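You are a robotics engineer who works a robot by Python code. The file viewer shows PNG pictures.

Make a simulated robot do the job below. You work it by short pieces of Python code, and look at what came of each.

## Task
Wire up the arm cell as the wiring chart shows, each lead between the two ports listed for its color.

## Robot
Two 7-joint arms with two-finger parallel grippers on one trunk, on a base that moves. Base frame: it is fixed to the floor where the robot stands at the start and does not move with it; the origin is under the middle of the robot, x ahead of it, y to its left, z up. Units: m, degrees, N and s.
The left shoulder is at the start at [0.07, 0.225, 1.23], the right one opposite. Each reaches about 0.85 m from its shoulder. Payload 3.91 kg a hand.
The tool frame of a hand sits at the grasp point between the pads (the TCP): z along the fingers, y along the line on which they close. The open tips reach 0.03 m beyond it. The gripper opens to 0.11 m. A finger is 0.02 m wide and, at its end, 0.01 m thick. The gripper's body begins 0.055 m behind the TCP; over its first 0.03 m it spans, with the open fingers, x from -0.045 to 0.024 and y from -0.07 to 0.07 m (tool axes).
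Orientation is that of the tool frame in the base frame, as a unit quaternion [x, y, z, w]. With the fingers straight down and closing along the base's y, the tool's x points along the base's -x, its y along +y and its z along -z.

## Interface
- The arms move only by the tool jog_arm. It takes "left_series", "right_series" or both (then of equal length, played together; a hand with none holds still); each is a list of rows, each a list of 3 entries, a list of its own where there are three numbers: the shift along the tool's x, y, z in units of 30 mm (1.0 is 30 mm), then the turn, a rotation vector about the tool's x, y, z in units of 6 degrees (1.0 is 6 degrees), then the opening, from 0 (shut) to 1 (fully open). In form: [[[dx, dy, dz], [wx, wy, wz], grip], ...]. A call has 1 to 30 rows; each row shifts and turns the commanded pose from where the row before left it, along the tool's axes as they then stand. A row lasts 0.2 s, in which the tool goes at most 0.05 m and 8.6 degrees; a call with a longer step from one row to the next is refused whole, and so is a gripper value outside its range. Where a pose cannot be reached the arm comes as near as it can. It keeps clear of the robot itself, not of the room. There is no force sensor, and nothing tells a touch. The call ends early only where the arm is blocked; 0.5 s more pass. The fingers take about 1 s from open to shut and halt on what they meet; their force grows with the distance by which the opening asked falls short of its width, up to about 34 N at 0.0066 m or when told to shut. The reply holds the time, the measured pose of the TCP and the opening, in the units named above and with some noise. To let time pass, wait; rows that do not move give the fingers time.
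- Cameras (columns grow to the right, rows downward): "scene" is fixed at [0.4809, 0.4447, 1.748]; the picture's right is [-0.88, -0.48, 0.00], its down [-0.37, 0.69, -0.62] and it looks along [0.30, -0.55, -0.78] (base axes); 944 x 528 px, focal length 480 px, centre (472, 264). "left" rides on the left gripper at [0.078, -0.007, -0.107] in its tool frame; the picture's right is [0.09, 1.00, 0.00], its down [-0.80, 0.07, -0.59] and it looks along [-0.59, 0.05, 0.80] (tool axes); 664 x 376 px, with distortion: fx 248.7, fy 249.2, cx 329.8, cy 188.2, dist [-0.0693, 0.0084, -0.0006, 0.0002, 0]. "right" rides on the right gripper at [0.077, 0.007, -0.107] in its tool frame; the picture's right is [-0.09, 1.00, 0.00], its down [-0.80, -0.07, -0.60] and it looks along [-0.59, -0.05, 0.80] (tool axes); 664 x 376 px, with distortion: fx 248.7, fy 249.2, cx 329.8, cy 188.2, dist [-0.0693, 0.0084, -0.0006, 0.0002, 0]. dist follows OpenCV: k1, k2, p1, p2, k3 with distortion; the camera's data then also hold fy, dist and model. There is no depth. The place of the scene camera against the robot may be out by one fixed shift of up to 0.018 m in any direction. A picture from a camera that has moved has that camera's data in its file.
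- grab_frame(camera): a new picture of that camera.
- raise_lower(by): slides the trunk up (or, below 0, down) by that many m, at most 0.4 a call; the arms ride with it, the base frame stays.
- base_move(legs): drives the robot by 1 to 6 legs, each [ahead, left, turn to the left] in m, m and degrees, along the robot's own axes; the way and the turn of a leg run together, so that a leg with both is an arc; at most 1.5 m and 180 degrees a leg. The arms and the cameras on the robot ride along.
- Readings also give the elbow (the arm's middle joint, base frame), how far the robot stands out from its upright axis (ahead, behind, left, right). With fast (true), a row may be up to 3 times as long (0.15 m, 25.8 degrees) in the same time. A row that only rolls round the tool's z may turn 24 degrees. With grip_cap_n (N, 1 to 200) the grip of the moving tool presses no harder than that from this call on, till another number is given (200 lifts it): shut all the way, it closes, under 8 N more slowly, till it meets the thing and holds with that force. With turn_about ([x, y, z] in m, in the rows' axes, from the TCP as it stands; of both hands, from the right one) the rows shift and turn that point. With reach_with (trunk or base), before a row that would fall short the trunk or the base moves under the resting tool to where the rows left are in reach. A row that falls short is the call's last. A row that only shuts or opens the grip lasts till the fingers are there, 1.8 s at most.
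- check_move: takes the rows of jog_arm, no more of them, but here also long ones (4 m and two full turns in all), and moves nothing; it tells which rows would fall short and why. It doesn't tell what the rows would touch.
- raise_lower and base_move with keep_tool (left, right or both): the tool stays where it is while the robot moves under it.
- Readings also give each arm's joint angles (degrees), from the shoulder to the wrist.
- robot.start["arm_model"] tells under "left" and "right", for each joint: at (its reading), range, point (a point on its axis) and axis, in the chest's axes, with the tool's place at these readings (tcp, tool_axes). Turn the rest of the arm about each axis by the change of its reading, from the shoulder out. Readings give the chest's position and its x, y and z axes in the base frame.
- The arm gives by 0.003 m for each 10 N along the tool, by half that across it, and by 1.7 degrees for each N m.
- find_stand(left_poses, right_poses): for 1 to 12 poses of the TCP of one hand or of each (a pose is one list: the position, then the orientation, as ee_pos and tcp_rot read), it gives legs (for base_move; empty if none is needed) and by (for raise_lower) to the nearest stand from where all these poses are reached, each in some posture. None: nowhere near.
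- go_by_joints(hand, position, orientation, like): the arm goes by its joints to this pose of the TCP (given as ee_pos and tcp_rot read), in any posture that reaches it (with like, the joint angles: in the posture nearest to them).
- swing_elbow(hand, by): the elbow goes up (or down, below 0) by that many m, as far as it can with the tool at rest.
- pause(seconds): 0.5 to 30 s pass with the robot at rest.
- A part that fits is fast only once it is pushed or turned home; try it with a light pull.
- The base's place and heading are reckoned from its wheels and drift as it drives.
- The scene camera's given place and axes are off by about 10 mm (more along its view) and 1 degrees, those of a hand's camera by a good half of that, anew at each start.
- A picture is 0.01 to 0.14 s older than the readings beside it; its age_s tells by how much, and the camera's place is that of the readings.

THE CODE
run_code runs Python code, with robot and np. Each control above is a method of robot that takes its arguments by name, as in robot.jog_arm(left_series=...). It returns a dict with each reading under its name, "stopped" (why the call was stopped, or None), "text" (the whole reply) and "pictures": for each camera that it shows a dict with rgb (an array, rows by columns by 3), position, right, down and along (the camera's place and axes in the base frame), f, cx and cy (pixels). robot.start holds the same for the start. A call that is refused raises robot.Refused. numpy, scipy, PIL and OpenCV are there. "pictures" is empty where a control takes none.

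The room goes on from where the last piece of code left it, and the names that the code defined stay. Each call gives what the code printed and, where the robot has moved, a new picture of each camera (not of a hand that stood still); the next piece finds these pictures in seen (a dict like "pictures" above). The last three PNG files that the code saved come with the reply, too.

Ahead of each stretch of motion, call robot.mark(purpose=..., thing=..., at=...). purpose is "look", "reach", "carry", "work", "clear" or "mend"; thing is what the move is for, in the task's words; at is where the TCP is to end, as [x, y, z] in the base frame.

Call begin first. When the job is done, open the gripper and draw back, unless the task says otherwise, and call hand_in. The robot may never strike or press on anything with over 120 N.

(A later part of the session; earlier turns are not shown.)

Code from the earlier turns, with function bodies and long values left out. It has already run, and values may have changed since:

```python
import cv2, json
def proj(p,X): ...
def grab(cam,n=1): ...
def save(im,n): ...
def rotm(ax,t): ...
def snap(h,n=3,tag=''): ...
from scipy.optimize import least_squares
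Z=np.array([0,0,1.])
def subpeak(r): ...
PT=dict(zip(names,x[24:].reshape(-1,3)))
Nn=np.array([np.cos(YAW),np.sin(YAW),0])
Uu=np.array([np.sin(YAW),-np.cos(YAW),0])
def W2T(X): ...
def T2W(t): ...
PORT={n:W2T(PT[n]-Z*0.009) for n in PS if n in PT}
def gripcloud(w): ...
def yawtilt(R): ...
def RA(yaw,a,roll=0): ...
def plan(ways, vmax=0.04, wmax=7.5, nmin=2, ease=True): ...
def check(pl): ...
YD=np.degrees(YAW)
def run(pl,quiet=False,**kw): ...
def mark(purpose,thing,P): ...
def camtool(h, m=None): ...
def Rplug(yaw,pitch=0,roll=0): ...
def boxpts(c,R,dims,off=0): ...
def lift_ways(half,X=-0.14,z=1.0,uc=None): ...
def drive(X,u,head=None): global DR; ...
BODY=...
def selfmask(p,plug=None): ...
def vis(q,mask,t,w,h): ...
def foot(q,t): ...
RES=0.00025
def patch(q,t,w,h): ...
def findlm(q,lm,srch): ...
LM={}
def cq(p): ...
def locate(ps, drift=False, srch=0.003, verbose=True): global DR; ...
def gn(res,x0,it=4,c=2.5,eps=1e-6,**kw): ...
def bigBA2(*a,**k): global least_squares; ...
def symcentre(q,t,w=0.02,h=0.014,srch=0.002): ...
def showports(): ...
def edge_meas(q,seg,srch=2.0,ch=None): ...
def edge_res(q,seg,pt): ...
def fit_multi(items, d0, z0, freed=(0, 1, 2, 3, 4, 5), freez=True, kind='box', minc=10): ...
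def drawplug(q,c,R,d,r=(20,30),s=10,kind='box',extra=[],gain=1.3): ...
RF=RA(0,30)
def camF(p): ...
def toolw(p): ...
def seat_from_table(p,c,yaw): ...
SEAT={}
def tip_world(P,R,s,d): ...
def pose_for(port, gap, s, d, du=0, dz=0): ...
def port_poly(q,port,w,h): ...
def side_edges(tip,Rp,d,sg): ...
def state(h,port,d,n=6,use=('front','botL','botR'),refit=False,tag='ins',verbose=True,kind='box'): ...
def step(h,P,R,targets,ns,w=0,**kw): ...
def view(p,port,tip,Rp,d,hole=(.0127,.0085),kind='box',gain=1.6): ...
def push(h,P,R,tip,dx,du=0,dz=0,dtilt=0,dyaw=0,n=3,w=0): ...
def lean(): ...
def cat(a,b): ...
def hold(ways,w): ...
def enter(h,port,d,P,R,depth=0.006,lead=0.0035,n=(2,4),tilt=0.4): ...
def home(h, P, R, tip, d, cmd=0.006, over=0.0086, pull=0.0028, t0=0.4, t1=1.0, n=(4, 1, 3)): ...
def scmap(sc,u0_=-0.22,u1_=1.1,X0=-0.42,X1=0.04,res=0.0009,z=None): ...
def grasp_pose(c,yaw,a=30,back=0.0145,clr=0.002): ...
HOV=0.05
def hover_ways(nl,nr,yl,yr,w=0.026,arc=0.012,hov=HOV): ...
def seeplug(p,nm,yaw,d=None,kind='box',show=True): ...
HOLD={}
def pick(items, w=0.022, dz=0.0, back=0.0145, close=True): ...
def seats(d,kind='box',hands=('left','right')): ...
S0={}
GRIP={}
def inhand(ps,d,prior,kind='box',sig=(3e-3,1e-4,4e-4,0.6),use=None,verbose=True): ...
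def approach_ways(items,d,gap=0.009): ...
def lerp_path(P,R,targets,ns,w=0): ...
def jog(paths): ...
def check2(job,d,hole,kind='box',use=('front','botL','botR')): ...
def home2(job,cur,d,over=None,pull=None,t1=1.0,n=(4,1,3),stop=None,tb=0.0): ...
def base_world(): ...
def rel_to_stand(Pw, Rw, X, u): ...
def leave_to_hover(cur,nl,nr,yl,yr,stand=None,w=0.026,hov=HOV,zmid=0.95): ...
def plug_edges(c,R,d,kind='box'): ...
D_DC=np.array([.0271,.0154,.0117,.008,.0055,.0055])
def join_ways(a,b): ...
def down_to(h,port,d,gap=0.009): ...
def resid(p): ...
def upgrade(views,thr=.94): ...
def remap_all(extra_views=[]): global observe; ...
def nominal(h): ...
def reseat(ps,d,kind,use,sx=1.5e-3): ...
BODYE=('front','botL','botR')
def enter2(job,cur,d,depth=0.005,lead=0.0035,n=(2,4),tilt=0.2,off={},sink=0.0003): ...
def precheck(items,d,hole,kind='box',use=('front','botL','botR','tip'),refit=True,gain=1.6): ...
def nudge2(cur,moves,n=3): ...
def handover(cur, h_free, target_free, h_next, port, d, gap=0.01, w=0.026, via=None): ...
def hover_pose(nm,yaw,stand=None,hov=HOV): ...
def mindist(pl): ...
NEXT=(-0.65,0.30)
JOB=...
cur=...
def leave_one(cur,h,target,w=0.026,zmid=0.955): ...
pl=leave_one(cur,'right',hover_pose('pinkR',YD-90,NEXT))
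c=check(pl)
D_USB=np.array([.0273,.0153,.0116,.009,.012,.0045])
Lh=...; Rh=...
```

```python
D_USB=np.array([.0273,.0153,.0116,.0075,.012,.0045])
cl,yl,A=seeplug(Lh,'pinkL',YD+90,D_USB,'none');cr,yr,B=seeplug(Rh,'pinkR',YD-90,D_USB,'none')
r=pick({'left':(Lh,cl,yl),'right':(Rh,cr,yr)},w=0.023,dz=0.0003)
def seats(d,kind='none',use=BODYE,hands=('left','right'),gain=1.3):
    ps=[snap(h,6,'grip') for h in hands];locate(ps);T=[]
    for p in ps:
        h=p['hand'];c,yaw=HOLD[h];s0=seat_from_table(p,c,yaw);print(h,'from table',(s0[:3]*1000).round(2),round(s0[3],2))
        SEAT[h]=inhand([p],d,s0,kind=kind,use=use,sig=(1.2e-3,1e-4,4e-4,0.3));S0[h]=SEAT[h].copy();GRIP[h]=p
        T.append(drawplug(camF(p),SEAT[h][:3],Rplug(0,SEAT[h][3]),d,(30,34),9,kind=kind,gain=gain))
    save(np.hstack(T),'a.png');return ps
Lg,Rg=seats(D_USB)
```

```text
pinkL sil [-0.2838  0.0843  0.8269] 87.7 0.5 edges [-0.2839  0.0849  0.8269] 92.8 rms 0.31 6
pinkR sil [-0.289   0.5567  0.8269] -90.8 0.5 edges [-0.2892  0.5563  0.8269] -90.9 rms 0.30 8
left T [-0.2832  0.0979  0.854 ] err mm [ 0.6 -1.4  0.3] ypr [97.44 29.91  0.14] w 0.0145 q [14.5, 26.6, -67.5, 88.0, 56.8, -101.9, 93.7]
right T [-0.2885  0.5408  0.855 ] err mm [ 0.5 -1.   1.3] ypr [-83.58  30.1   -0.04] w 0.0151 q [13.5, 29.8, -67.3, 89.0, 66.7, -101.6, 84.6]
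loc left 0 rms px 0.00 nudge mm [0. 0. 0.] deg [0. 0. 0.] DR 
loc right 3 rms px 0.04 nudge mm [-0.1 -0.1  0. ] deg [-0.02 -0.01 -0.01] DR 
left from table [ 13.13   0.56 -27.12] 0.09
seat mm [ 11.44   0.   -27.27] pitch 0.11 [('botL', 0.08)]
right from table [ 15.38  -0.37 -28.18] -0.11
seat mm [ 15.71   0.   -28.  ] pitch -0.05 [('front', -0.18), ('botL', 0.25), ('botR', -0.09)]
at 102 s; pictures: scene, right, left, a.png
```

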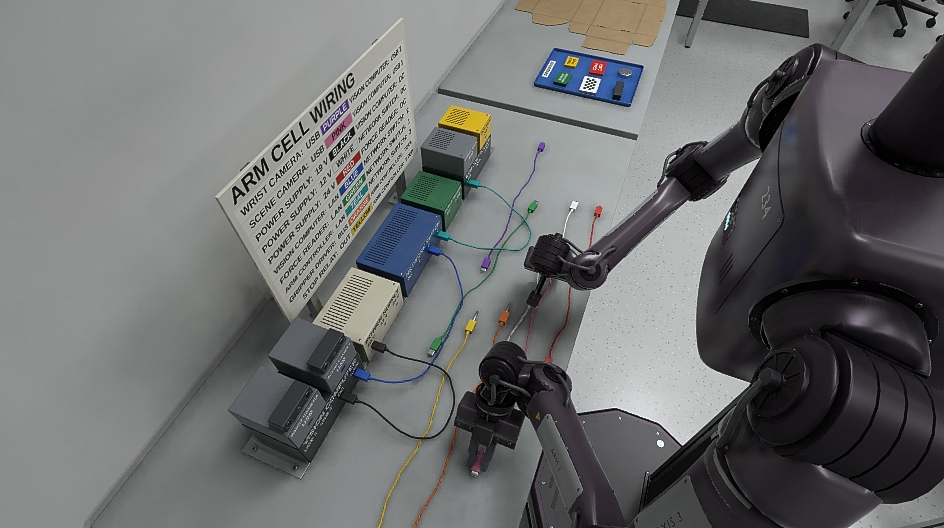

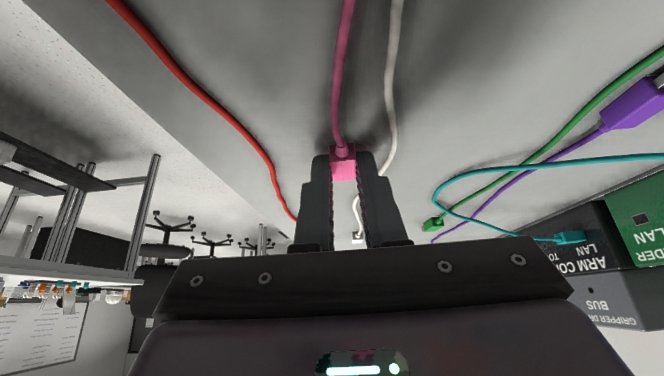

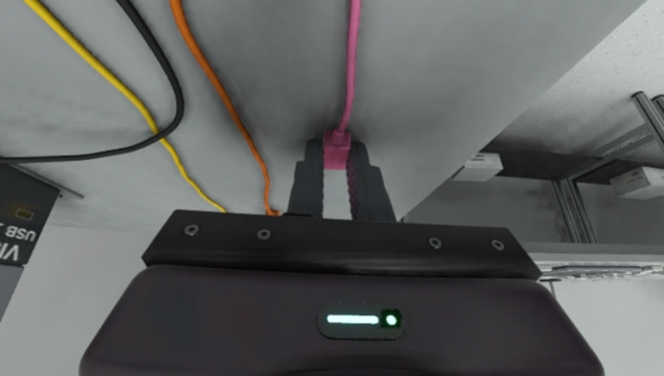

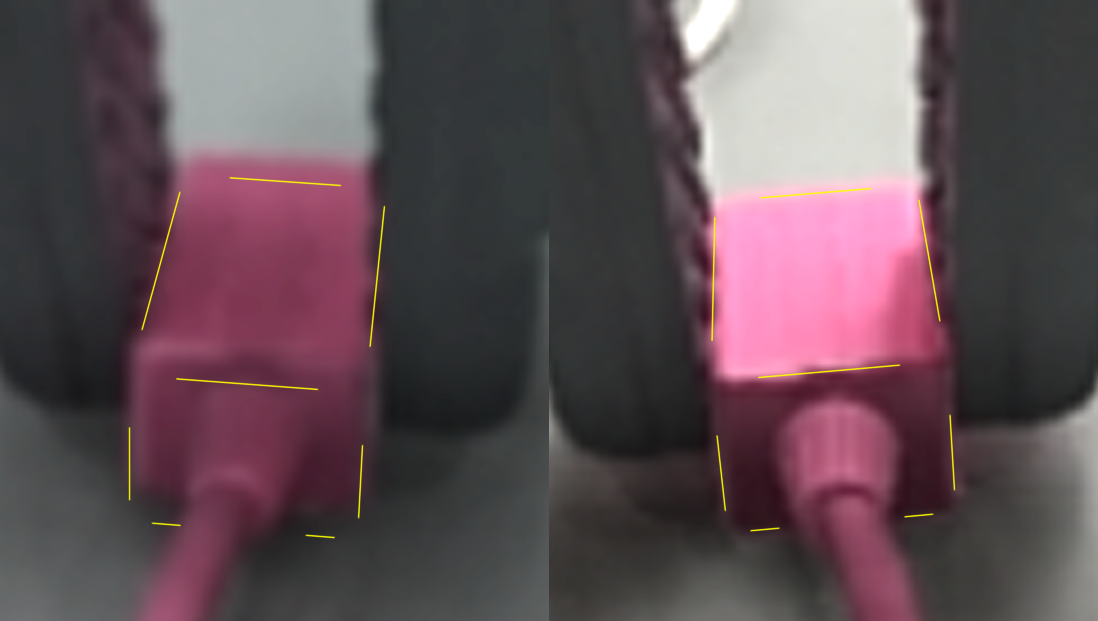

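```python
def inhand(ps,d,prior,kind='box',sig=(3e-3,1e-4,4e-4,0.6),use=None,verbose=True,srs=(3.5,2.0,1.3)):
    x=np.array(prior,float);x[1]=0;pr=x.copy();sig=np.array(sig);qs=[camF(p) for p in ps]
    W_={'rear':.6,'botL':.35,'botR':.35,'tip':.15,'front':.2,'tipL':.4,'tipR':.4}
    for it,sr in enumerate(srs):
        E=plug_edges(x[:3],Rplug(0,x[3]),d,kind);M=[]
        for q in qs:
            for k,seg in E.items():
                if k in W_ and (use is None or k in use):
                    m=edge_meas(q,seg,sr if k=='front' and kind!='box' else min(sr,2.2))
                    if m and m[1]>8:M.append((q,k,m[0]))
        if it==0 and kind!='box' and any(k=='front' for q,k,pt in M):M=[m for m in M if m[1]=='front']
        def res(z):
            y=pr+z*sig;E=plug_edges(y[:3],Rplug(0,y[3]),d,kind);return np.r_[[edge_res(q,E[k],pt)/W_[k] for q,k,pt in M],z]
        so=least_squares(res,(x-pr)/sig,loss='soft_l1');x=pr+so.x*sig
    if verbose:print('seat mm',(x[:3]*1000).round(2),'pitch %.2f'%x[3],[(k,round(float(r*W_[k]),2)) for (q,k,pt),r in zip(M,so.fun)])
    return x
T=[]
for p in(Lg,Rg):
    h=p['hand'];s0=seat_from_table(p,*HOLD[h]);SEAT[h]=inhand([p],D_USB,s0,kind='none',use=BODYE,sig=(1e-3,1e-4,5e-4,0.3));S0[h]=SEAT[h].copy()
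    T.append(drawplug(camF(p),SEAT[h][:3],Rplug(0,SEAT[h][3]),D_USB,(30,34),9,kind='none'))
save(np.hstack(T),'a.png')
pl=plan(lift_ways(0.13,X=-0.15,z=1.01,uc=0.30),vmax=0.032);c=check(pl);mindist(pl)
mark('carry','pink lead',pose_for('usb1',-0.0075,SEAT['left'],D_USB)[0])
if 'every row' in c['text']:
    r=run(pl);drive(-0.63,0.10)
    La=snap('left',6,'arr');Ra=snap('right',6,'arr');locate([La,Ra],drift=True,srch=0.012)
    for p in(La,Ra):inhand([p],D_USB,S0[p['hand']],kind='none',use=BODYE,sig=(1e-3,1e-4,3e-4,0.3))
```

```text
seat mm [ 14.3   -0.   -26.85] pitch 0.07 [('front', 0.01), ('botL', -0.11)]
seat mm [ 15.54   0.   -27.87] pitch -0.03 [('front', -0.09), ('botL', 0.28), ('botR', -0.07)]
left 17 rows; clearance boxes 0.1263 table 0.0005
right 17 rows; clearance boxes 0.1517 table 0.0015
every row is in reach
hands apart >= 0.050
left T [-0.15    0.1706  1.009 ] err mm [-0.   0.6 -1. ] ypr [ 7.35 30.26  0.06] w 0.0145 q [-0.9, 14.0, -24.7, 112.9, 8.7, -78.8, 19.5]
right T [-0.1506  0.4305  1.0099] err mm [-0.6  0.5 -0.1] ypr [ 7.25 30.02 -0.27] w 0.0151 q [0.0, 13.8, -27.7, 112.5, 17.5, -79.3, 13.3]
base None [0.2513, 0.1786, 7.0] [-0.632   0.0926  0.    ]
loc left 25 rms px 0.12 nudge mm [0.  0.4 0.1] deg [-0.01  0.   -0.  ] DR [-0.0073 -0.01    0.0101]
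loc right 45 rms px 0.07 nudge mm [-0.  -0.4  0.6] deg [ 0.05 -0.04  0.01] DR [-0.0073 -0.01    0.0101]
seat mm [ 14.2   -0.   -26.86] pitch 0.07 [('front', 0.01), ('botL', -0.01), ('botR', 0.0)]
seat mm [ 15.2    0.   -27.83] pitch 0.06 [('front', -0.09), ('botL', -0.05), ('botR', 0.42)]
at 109 s; pictures: scene, right, left, a.png
```

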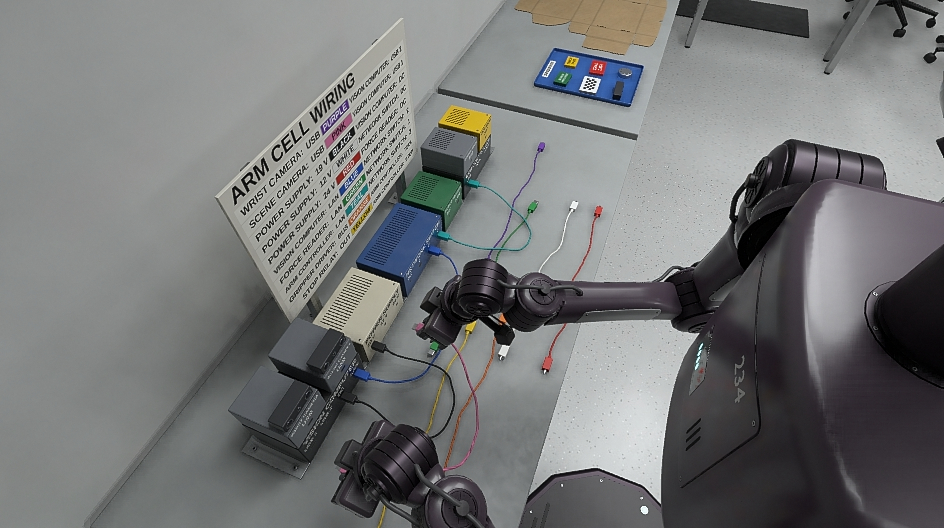

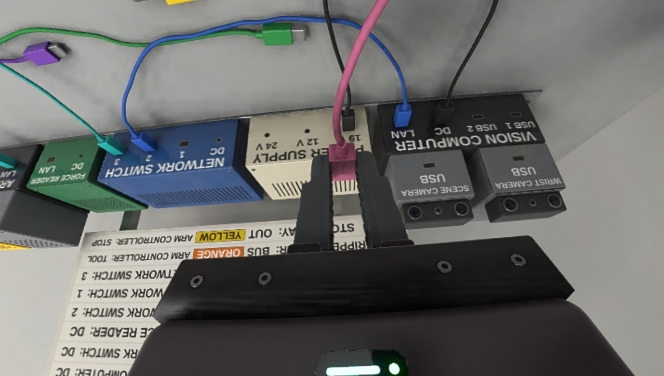

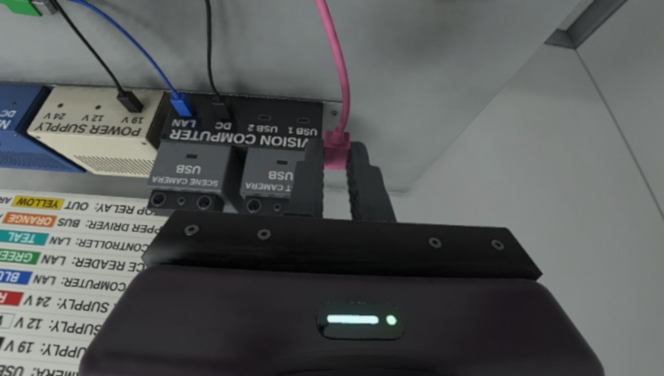

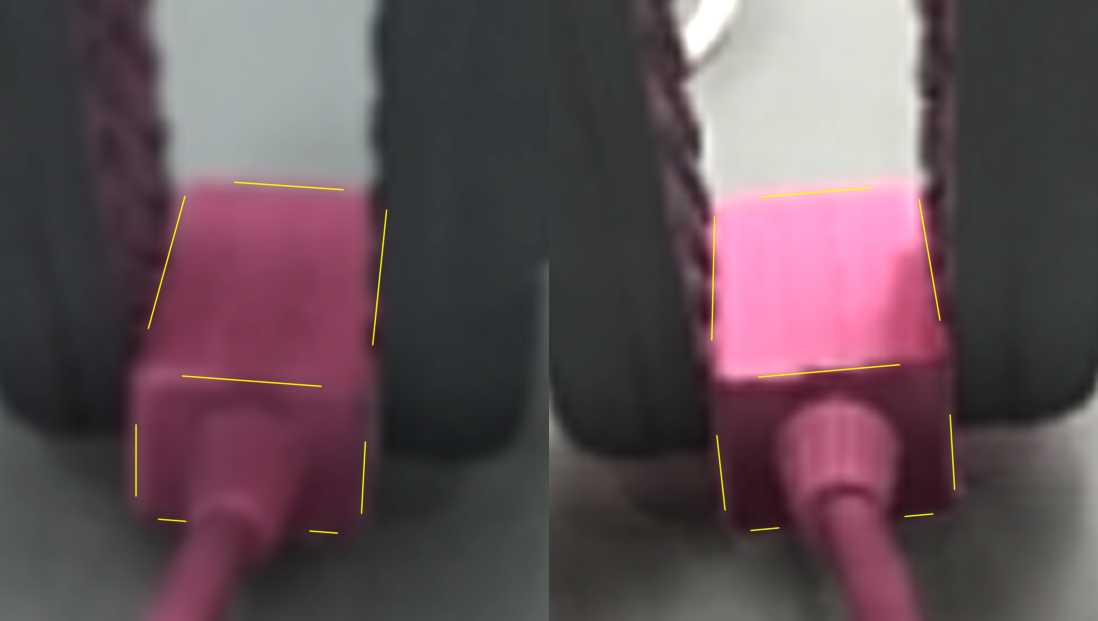

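```python
for p in(La,Ra):p['mask']=selfmask(p)
upgrade([La,Ra])
PL,RL=toolw(La);PR,RR=toolw(Ra);Wt=T2W([-0.075,0.20,0.975])
ways={'left':[(PL,RL,0)]+down_to('left','usb1',D_USB,0.011),'right':[(PR,RR,0),(Wt+Z*0.012-Nn*0.012+Uu*0.005,RA(YD,30),0),(Wt,RA(YD,30),0)]}
pl=plan(ways,vmax=0.03);c=check(pl);mindist(pl)
if 'every row' in c['text']:
    r=run(pl);JOB={'left':'usb1'};cur=precheck(JOB,D_USB,'usb','none',BODYE);resid(cur['left'][0])
```

```text
upgraded 13
left 7 rows; clearance boxes 0.0228 table 0.0348
right 7 rows; clearance boxes 0.0523 table 0.1215
every row is in reach
hands apart >= 0.068
left T [-0.0457 -0.002   0.8876] err mm [ 0.7  0.7 -0.7] ypr [ 7.17 29.92  0.1 ] w 0.0145 q [14.0, 4.1, -26.5, 74.7, 6.7, -58.2, 20.5]
right T [-0.0747  0.2005  0.976 ] err mm [0.3 0.5 1. ] ypr [ 7.36 29.91 -0.06] w 0.0151 q [9.2, 6.1, -27.3, 94.9, 15.1, -73.1, 13.2]
loc left 6 rms px 0.09 nudge mm [ 0.1 -0.   0.3] deg [-0.03 -0.01 -0.02] DR 
seat mm [ 14.34  -0.   -26.77] pitch 0.26 [('front', -0.56), ('botL', 0.2), ('botR', 0.26)]
left usb1 tip-port mm [-10.17   0.82  -0.23] yaw,tilt,roll [-0.03 -0.07  0.07] seat change [ 0.04 -0.    0.08  0.19]
lean 3.6
[('vdc_lab', 0.94, [-0.18, 0.1]), ('vlan_lab', 0.96, [0.12, -0.04]), ('v19_lab', 0.93, [-0.06, 0.07]), ('ti0.146_0.90', 0.95, [0.11, -0.08]), ('ti0.214_0.90', 0.98, [-0.08, -0.07]), ('ti0.150_0.96', 0.95, [0.06, 0.05])]
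at 111 s; pictures: scene, right, left, pre.png
```

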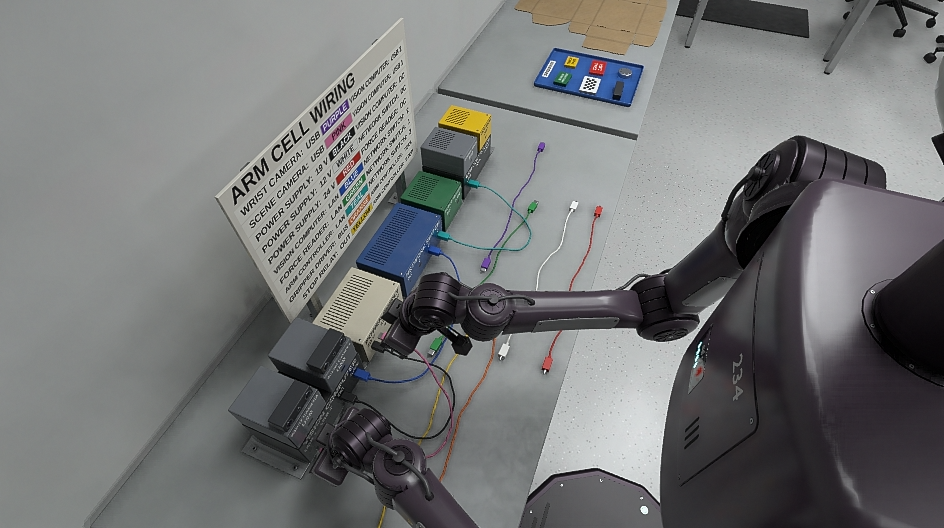

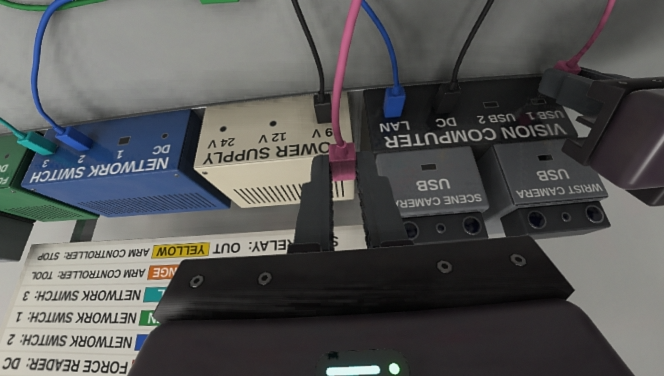

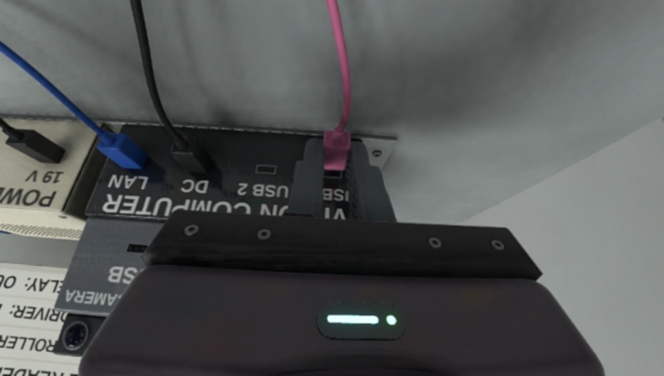

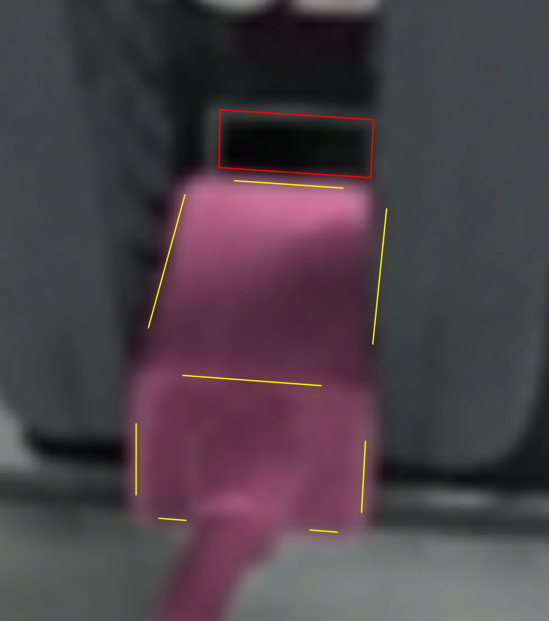

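```python
def selfmask(p,plug=None):
    h=p['hand'];m=np.zeros(p['rgb'].shape[:2],np.uint8);ct=camtool(h);w=p['w']
    cv2.fillPoly(m,[np.int32(BODY[h])],1)
    for s in(1,-1):
        for seg in(((0.029,.0098,.0095),(0.008,.010,.0115)),((0.0105,.010,.0165),(-0.055,.011,.021))):
            pts=[[xx,s*(w/2+yy),z] for z,hw,th in seg for xx in(hw,-hw) for yy in(0,th)]
            cv2.fillConvexPoly(m,cv2.convexHull(np.int32(np.round(proj(ct,pts)))),1)
    if w<0.02:
        l=TIPLEN;Rp=RF.T;cv2.fillConvexPoly(m,cv2.convexHull(np.int32(np.round(proj(ct,np.r_[boxpts(Rp@[0.015,0,-0.027],Rp,(.029,.016,.013)),boxpts(Rp@[0.029+l/2,0,-0.027],Rp,(l,.012,.007))])))),1)
    return cv2.dilate(m,np.ones((3,3),np.uint8))
TIPLEN=0.006
def findlm_m(q,lm,srch,m):
    # like findlm, but ignoring the part of the mark that the own gripper hides
    qm=dict(q);qm['rgb']=np.dstack([1-m]*3).astype(np.uint8)*255
    M=(patch(qm,lm['t'],lm['w'],lm['h'])[...,0]>250).astype(np.uint8);k=int(round(min(srch,0.0015)/RES))*2+1
    M=cv2.erode(M,np.ones((k,k),np.uint8))
    if M.mean()<0.4:return None
    b=max(1.5,0.5*max(foot(q,lm['t']),lm['fp'])/RES)
    I=cv2.GaussianBlur(patch(q,lm['t'],lm['w']+2*srch,lm['h']+2*srch).mean(2),(0,0),b);T=cv2.GaussianBlur(lm['img'].mean(2),(0,0),b)
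    if T[M>0].std()<0.5*T.std():return None
    r=cv2.matchTemplate(I,T,cv2.TM_CCOEFF_NORMED,mask=M.astype(np.float32));r[~np.isfinite(r)]=0;x,y,mx=subpeak(r)
    if min(x,y)<1 or x>r.shape[1]-2 or y>r.shape[0]-2:return None
    t=lm['t']+np.array([0,x*RES-srch,-(y*RES-srch)]);return proj(q,T2W(t)),mx,t
def observe(p,q,srch,thr=.87,m=None):
    m=selfmask(p) if m is None else m;out=[];z=np.zeros_like(m)
    for n,lm in LM.items():
        if foot(q,lm['t'])>=0.0035:continue
        if vis(q,m,lm['t'],lm['w']+min(srch,.002),lm['h']+min(srch,.002)):
            uv,mx,t=findlm(q,lm,srch)
            if mx>thr: out.append((n,uv,mx,t-lm['t']))
        elif srch<=0.0021 and foot(q,lm['t'])<0.0012 and vis(q,z,lm['t'],lm['w'],lm['h']):
            o=findlm_m(q,lm,srch,m)
            if o and o[1]>.93: out.append((n,o[0],o[1],o[2]-lm['t']))
    return out
p=cur['left'][0];locate([p]);resid(p)
t,mx=symcentre(cq(p),PORT['usb2'].copy(),w=0.017,h=0.011,srch=0.0012);print('usb2',(t-PORT['usb2'])*1000,mx)
P,R=toolw(p);SEAT['left']=S0['left'].copy();tip,Rp=tip_world(P,R,SEAT['left'],D_USB);print((W2T(tip)-PORT['usb1'])*1000);cur['left']=(p,P,R,tip,Rp)
im=patch(cq(p),PORT['usb1']+[0,0.025,0.008],0.09,0.04);im=cv2.resize(np.clip(im*2,0,255).astype(np.uint8),None,fx=4,fy=4,interpolation=cv2.INTER_CUBIC)
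for du in(-0.025,0.025):
    c0=np.array([0.045+du,0.028])/RES*4+1.5;cv2.rectangle(im,tuple(np.int32(c0-np.array([.0065,.00275])/RES*4)),tuple(np.int32(c0+np.array([.0065,.00275])/RES*4)),(255,0,0))
save(im,'a.png')
```

```text
loc left 10 rms px 0.13 nudge mm [ 0.3 -0.   0.3] deg [-0.   -0.   -0.06] DR 
[('usb2', 0.94, [0.23, 0.14]), ('scene_lab', 0.98, [0.11, -0.1]), ('usb2_lab', 0.99, [-0.3, 0.15]), ('vdc_lab', 0.94, [-0.13, 0.01]), ('vlan_lab', 0.96, [0.12, -0.08]), ('v19_lab', 0.93, [-0.1, 0.08]), ('ti0.118_0.90', 0.97, [-0.07, -0.14]), ('ti0.146_0.90', 0.95, [0.12, -0.1]), ('ti0.214_0.90', 0.98, [-0.11, -0.05]), ('ti0.150_0.96', 0.95, [0.08, 0.12])]
usb2 [ 0.      0.1541 -0.0962] 0.976698637008667
[-9.9458  0.9288 -0.3443]
at 111 s; pictures: a.png
```

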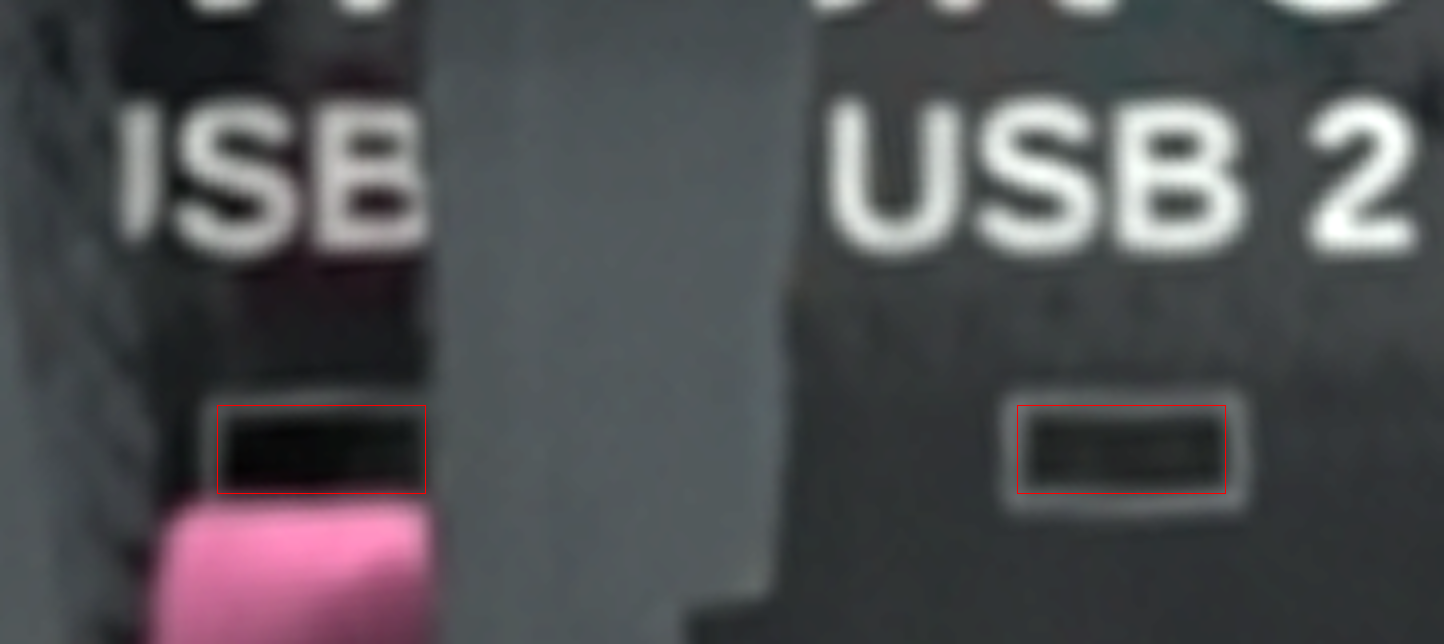

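```python
def plug_in(job,cur,d,hole,kind='none',depth=0.0065,okdepth=0.0012,over=0.009,lead=0.004,off={}):
    two=len(job)==2
    r=enter2(job,cur,d,depth=depth,tilt=0.5,sink=0.0006,lead=lead,n=(2,4),off=off);cur=check2(job,d,hole,kind)
    if all((W2T(cur[h][3])-PORT[k])[0]>okdepth for h,k in job.items()):
        r=home2(job,cur,d,over=over*(1.33 if two else 1),t1=1.2,tb=0.1);cur=check2(job,d,hole,kind)
    else: print('NOT ENTERED YET')
    return cur
cur=plug_in(JOB,cur,D_USB,'usb',off={'left':(0,0.0001)})
```

```text
left usb1 tip-port mm [1.86 0.57 0.26] cmd 6.5 yaw,tilt,roll [-0.06  0.25 -0.13] seat change mm [-0.63  0.17] pitch 2.1 lm 9
lean 1.7 t 112.2
left usb1 tip-port mm [7.   0.55 0.39] cmd 4.7 yaw,tilt,roll [0.07 0.09 0.06] seat change mm [-0.61  0.17] pitch 1.8 lm 11
lean 4.3 t 114.0
at 114 s; pictures: scene, left, a.png
```

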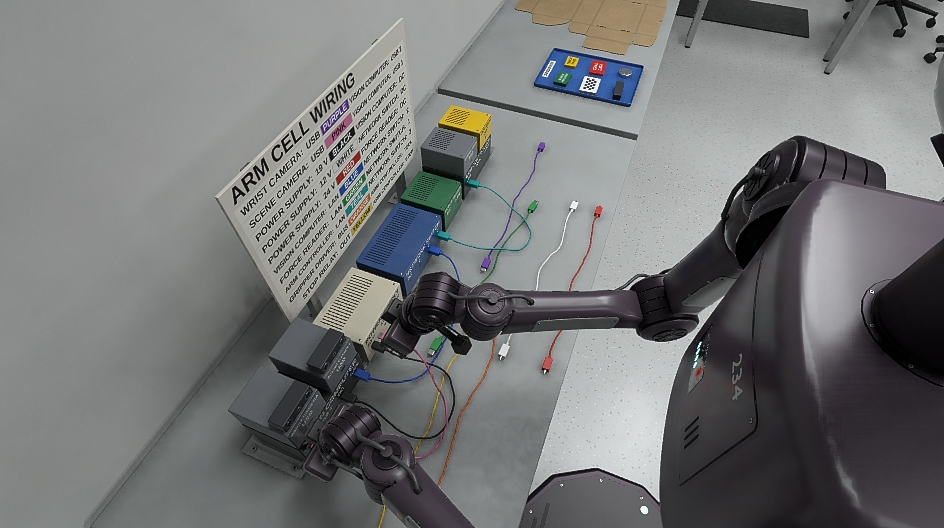

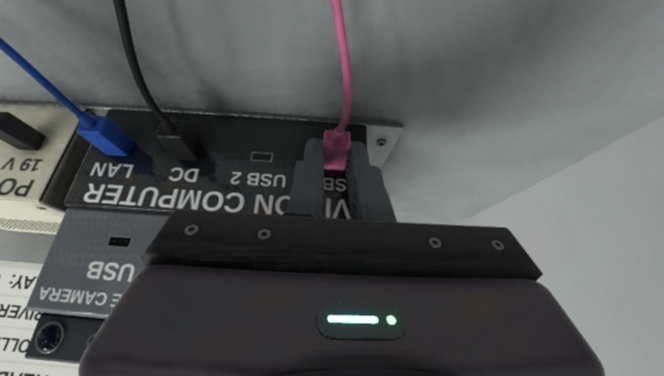

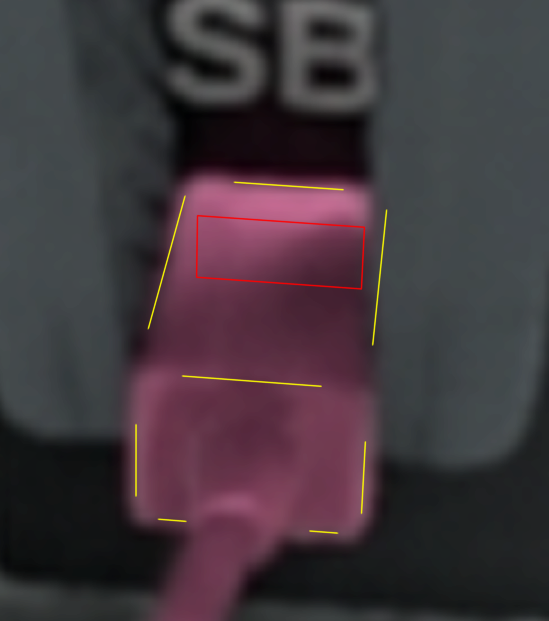

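```python
def travel_pose(h,x=0.47,y=0.2,z=0.985,yaw=40):
    b,th=base_world();sg=1 if h=='left' else -1;Rz=rotm(Z,np.radians(th))
    return b+Rz@np.array([x,sg*y,z]),RA(th+sg*yaw,30)
AIM={'left':(0.00025,0.00025),'right':(0.0,0.00025)}
pl=handover(cur,'left',travel_pose('left'),'right','scene',D_USB,gap=0.011);c=check(pl);mindist(pl)
mark('carry','pink lead to SCENE CAMERA USB',pose_for('scene',-0.0075,SEAT['right'],D_USB)[0])
if 'every row' in c['text']:
    r=run(pl);JOB={'right':'scene'};cur=precheck(JOB,D_USB,'usb','none',BODYE);resid(cur['right'][0])
```

```text
loc right 36 rms px 0.08 nudge mm [ 0.7 -0.   0.2] deg [ 0.04 -0.02 -0.03] DR 
left 10 rows; clearance boxes 0.0076 table 0.0351
right 10 rows; clearance boxes 0.0240 table 0.0997
every row is in reach
hands apart >= 0.029
left T [-0.1644 -0.1056  0.9861] err mm [-0.  -0.6  1.1] ypr [47.49 29.87 -0.27] w 0.026 q [13.3, 33.5, -50.5, 109.1, 44.2, -91.8, 47.4]
right T [-0.0496  0.1251  0.9541] err mm [-1.9  0.9  0.9] ypr [ 7.22 30.23 -0.02] w 0.0151 q [18.6, 0.3, -37.0, 79.5, 19.4, -68.8, 18.5]
loc right 30 rms px 0.11 nudge mm [ 0.3  0.2 -0.1] deg [ 0.05 -0.06  0.05] DR 
seat mm [ 14.97   0.   -27.86] pitch 0.23 [('front', -0.52), ('botL', 0.58), ('botR', 0.31)]
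right scene tip-port mm [-12.99   0.53   1.21] yaw,tilt,roll [0.1  0.3  0.02] seat change [-0.56 -0.    0.    0.27]
lean 3.4
[('wrist', 0.98, [0.4, 0.14]), ('usb2', 0.95, [0.17, 0.08]), ('v12', 1.0, [0.2, 0.08]), ('v24', 1.0, [0.1, 0.07]), ('ndc', 0.94, [0.28, -0.05]), ('n1', 0.98, [0.25, -0.03]), ('usb1_lab', 0.97, [-0.03, -0.0]), ('usb2_lab', 0.98, [0.01, 0.04]), ('vdc_lab', 0.94, [-0.08, 0.06]), ('vlan_lab', 0.94, [0.25, 0.09]), ('v19_lab', 0.96, [-0.01, 0.04]), ('v12_lab', 0.99, [-0.06, -0.02]), ('v24_lab', 0.99, [-0.11, -0.03]), ('ndc_lab', 0.98, [-0.08, -0.01]), ('n1_lab', 0.95, [-0.15, 0.09]), ('ti0.004_0.90', 0.93, [-0.08, -0.13]), ('ti0.033_0.90', 0.98, [-0.03, 0.03]), ('ti0.061_0.90', 0.98, [-0.01, 0.01]), ('ti0.089_0.90', 0.97, [-0.01, -0.21]), ('ti0.214_0.90', 0.98, [-0.16, 0.02]), ('ti0.241_0.90', 0.98, [-0.06, 0.01]), ('ti0.268_0.90', 0.99, [-0.06, -0.03]), ('ti0.294_0.90', 0.99, [-0.03, -0.08]), ('ti0.322_0.90', 0.99, [-0.05, -0.04]), ('ti0.044_0.96', 0.98, [-0.05, -0.04]), ('wrist_lab', 0.94, [-0.12, 0.1]), ('ti0.392_0.90', 0.98, [-0.03, -0.02]), ('ti0.421_0.90', 0.97, [-0.06, 0.04]), ('ti-0.006_0.96', 0.95, [0.1, -0.19]), ('ti0.019_0.96', 0.96, [-0.17, -0.02])]
at 118 s; pictures: scene, right, left, pre.png
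```

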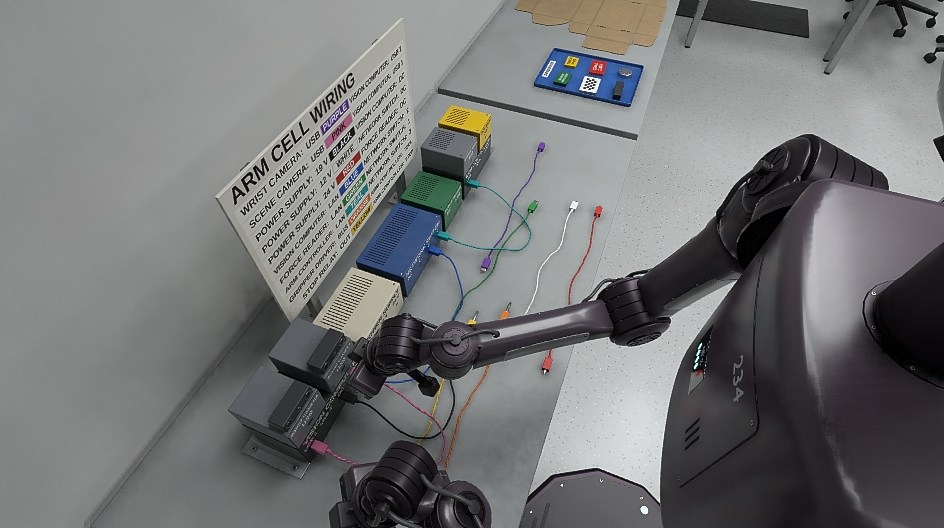

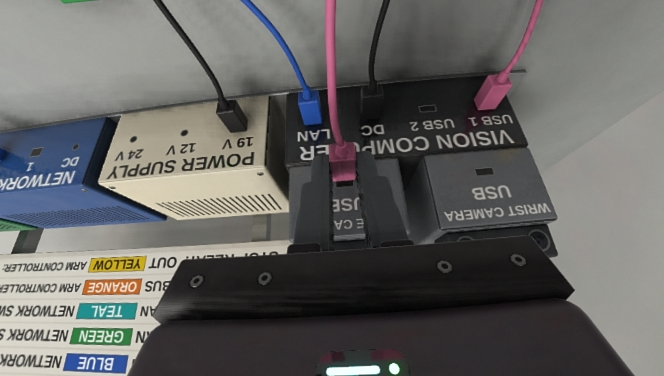

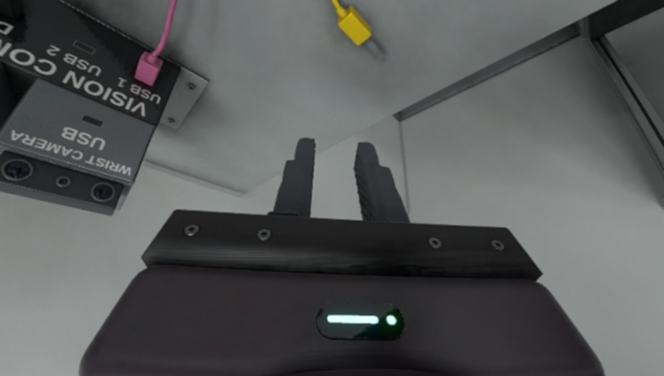

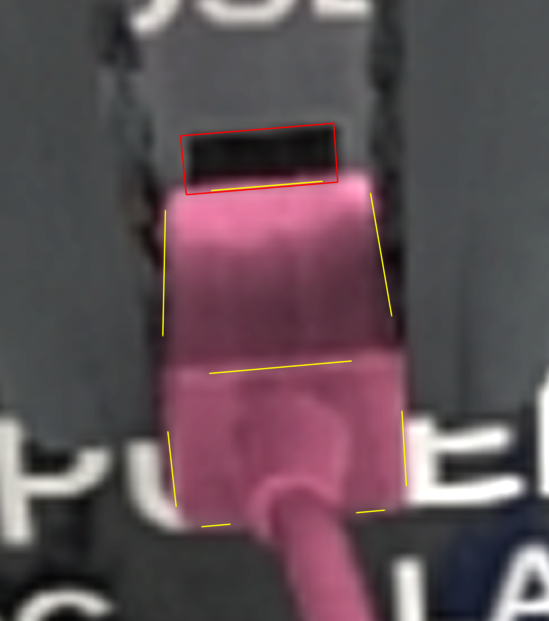

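```python
AIM={'left':(0.0003,0.00025),'right':(0.00015,0.00025)}
SEAT['right']=(S0['right']+SEAT['right'])/2
p,P,R,tip,Rp=cur['right'];cur['right']=(p,P,R)+tip_world(P,R,SEAT['right'],D_USB)
cur=plug_in(JOB,cur,D_USB,'usb',off=AIM)
```

```text
right scene tip-port mm [ 1.69 -0.04 -0.11] cmd 6.5 yaw,tilt,roll [-0.15  0.07 -0.04] seat change mm [1.06 0.14] pitch 0.1 lm 28
lean 1.1 t 119.1
right scene tip-port mm [ 6.58 -0.1  -0.03] cmd 4.7 yaw,tilt,roll [-0.07 -0.31  0.11] seat change mm [-0.12  0.23] pitch 2.0 lm 28
lean 3.4 t 120.9
at 121 s; pictures: scene, right, a.png
```

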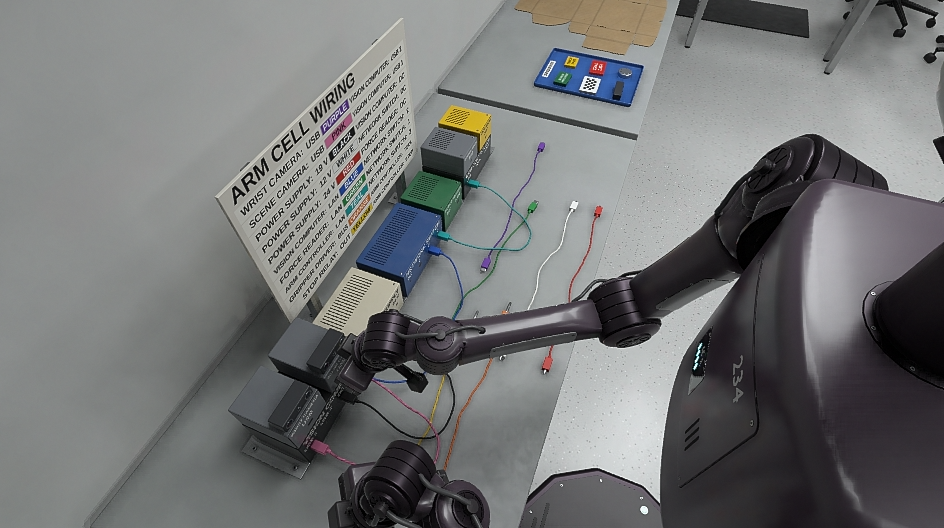

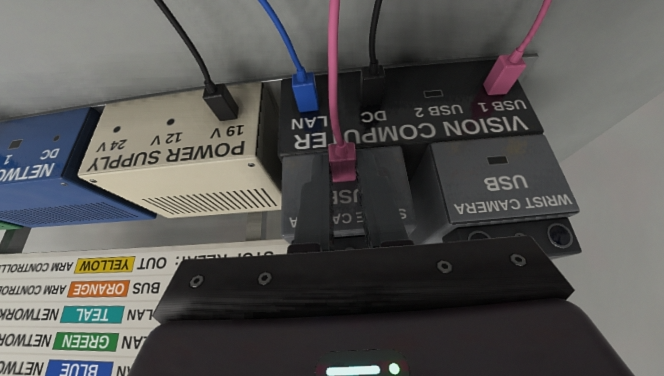

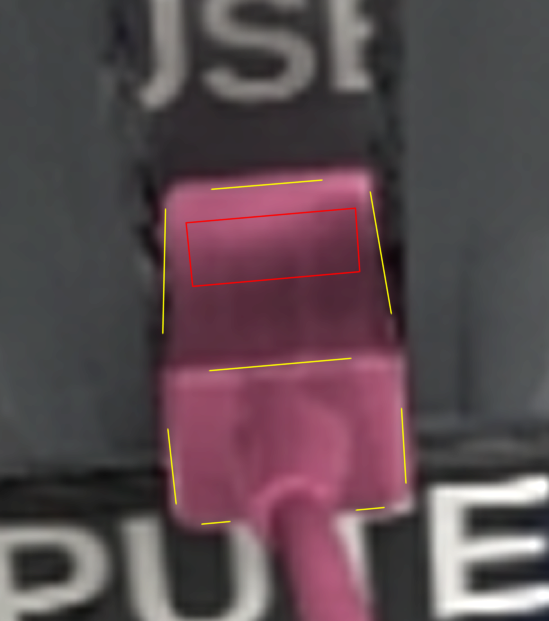

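```python
pl=leave_one(cur,'right',travel_pose('right'),zmid=0.99);c=check(pl)
mark('clear','pink plug',pl['right'][-1][0])
if 'every row' in c['text']:
    r=run(pl);sc=grab('scene',3)
    mark('reach','purple lead plugs',grasp_pose(PT['purpleL'],YD+90)[0]);drive(-0.63,0.757)
    La=snap('left',5,'arr');Ra=snap('right',5,'arr');locate([La,Ra],drift=True,srch=0.015)
    save(scmap(grab('scene',3)),'b.png')
    pl=plan(hover_ways('purpleL','purpleR',YD+90,YD-90,arc=0.0,w=0.024),vmax=0.03);c=check(pl)
```

```text
right 10 rows; clearance boxes 0.0089 table 0.0998
every row is in reach
right T [-0.161   0.2956  0.984 ] err mm [ 0.9  1.5 -1. ] ypr [-32.54  30.25   0.08] w 0.0259 q [17.3, 33.2, -56.3, 107.3, 50.7, -93.0, 45.0]
base None [0.3327, -0.5038, 6.4] [-0.6313  0.7847  0.    ]
loc left 14 rms px 0.06 nudge mm [-0.3  0.  -0. ] deg [-0.02  0.01 -0.02] DR [-0.0021  0.0019  0.0136]
loc right 12 rms px 0.17 nudge mm [ 0.3  0.  -0.5] deg [0.03 0.02 0.  ] DR [-0.0021  0.0019  0.0136]
left 9 rows; clearance boxes 0.0710 table 0.0499
right 9 rows; clearance boxes 0.0571 table 0.0499
every row is in reach
at 128 s; pictures: scene, right, left, b.png
```

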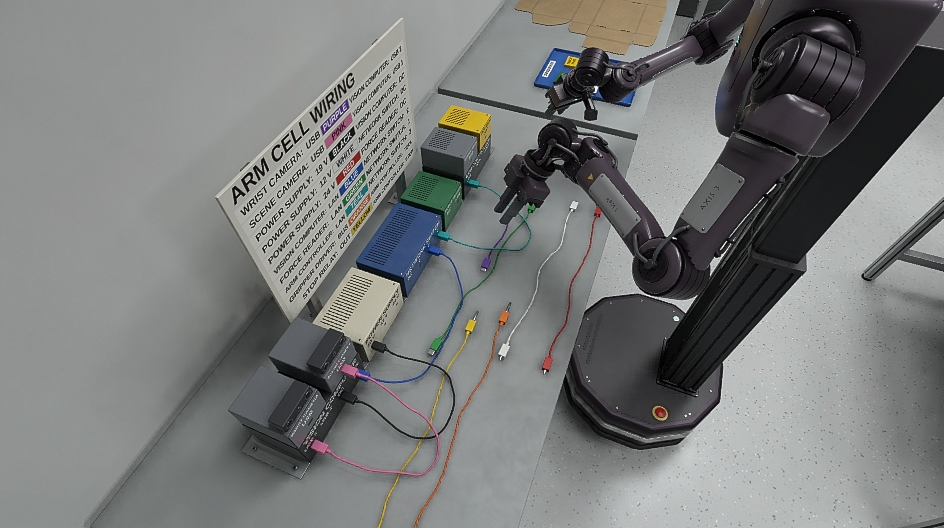

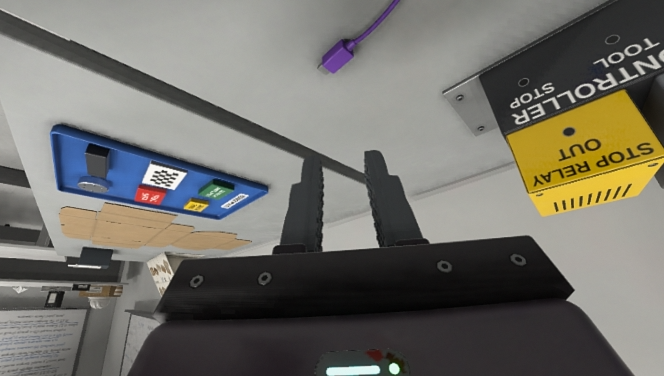

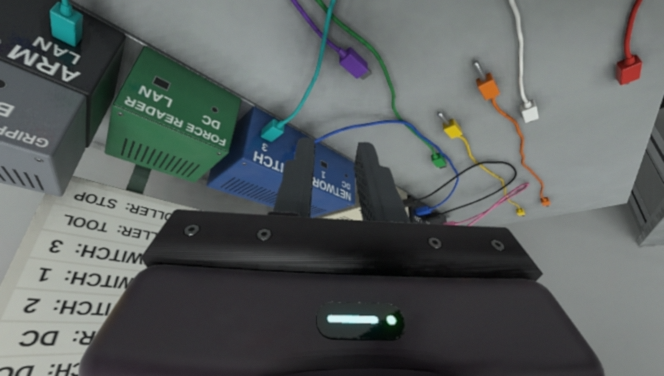

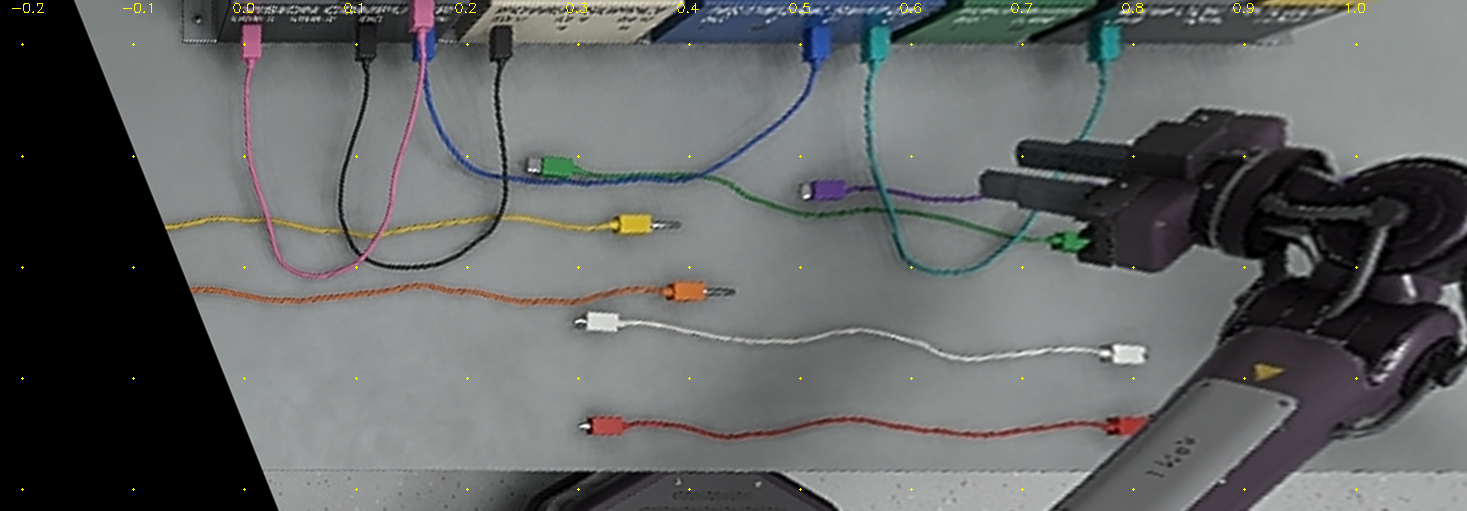

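```python
r=run(pl);Lh=snap('left',6,'hover');Rh=snap('right',6,'hover');locate([Lh,Rh])
cl,yl,A=seeplug(Lh,'purpleL',YD+90,D_USB,'none');cr,yr,B=seeplug(Rh,'purpleR',YD-90,D_USB,'none');save(np.hstack([A,B]),'a.png')
```

```text
left T [-0.1338  0.538   0.9028] err mm [-1.5  0.6 -0.6] ypr [97.26 30.04  0.08] w 0.024 q [25.7, 18.1, -53.2, 72.1, 53.9, -101.3, 77.3]
right T [-0.1274  0.9776  0.9026] err mm [-0.3  0.6 -0.8] ypr [-83.01  29.83  -0.23] w 0.0238 q [29.0, 13.3, -57.0, 66.8, 58.4, -102.4, 75.5]
loc left 5 rms px 0.10 nudge mm [1.  0.1 0.4] deg [ 0.01 -0.05 -0.08] DR 
loc right 0 rms px 0.00 nudge mm [0. 0. 0.] deg [0. 0. 0.] DR 
purpleL sil [-0.1316  0.5212  0.8269] 90.3 0.36 edges [-0.132   0.521   0.8269] 92.3 rms 0.27 8
purpleR sil [-0.1267  0.9933  0.8269] -89.3 0.29 edges [-0.1267  0.9932  0.8269] -88.8 rms 0.24 8
at 130 s; pictures: scene, right, left, a.png
```

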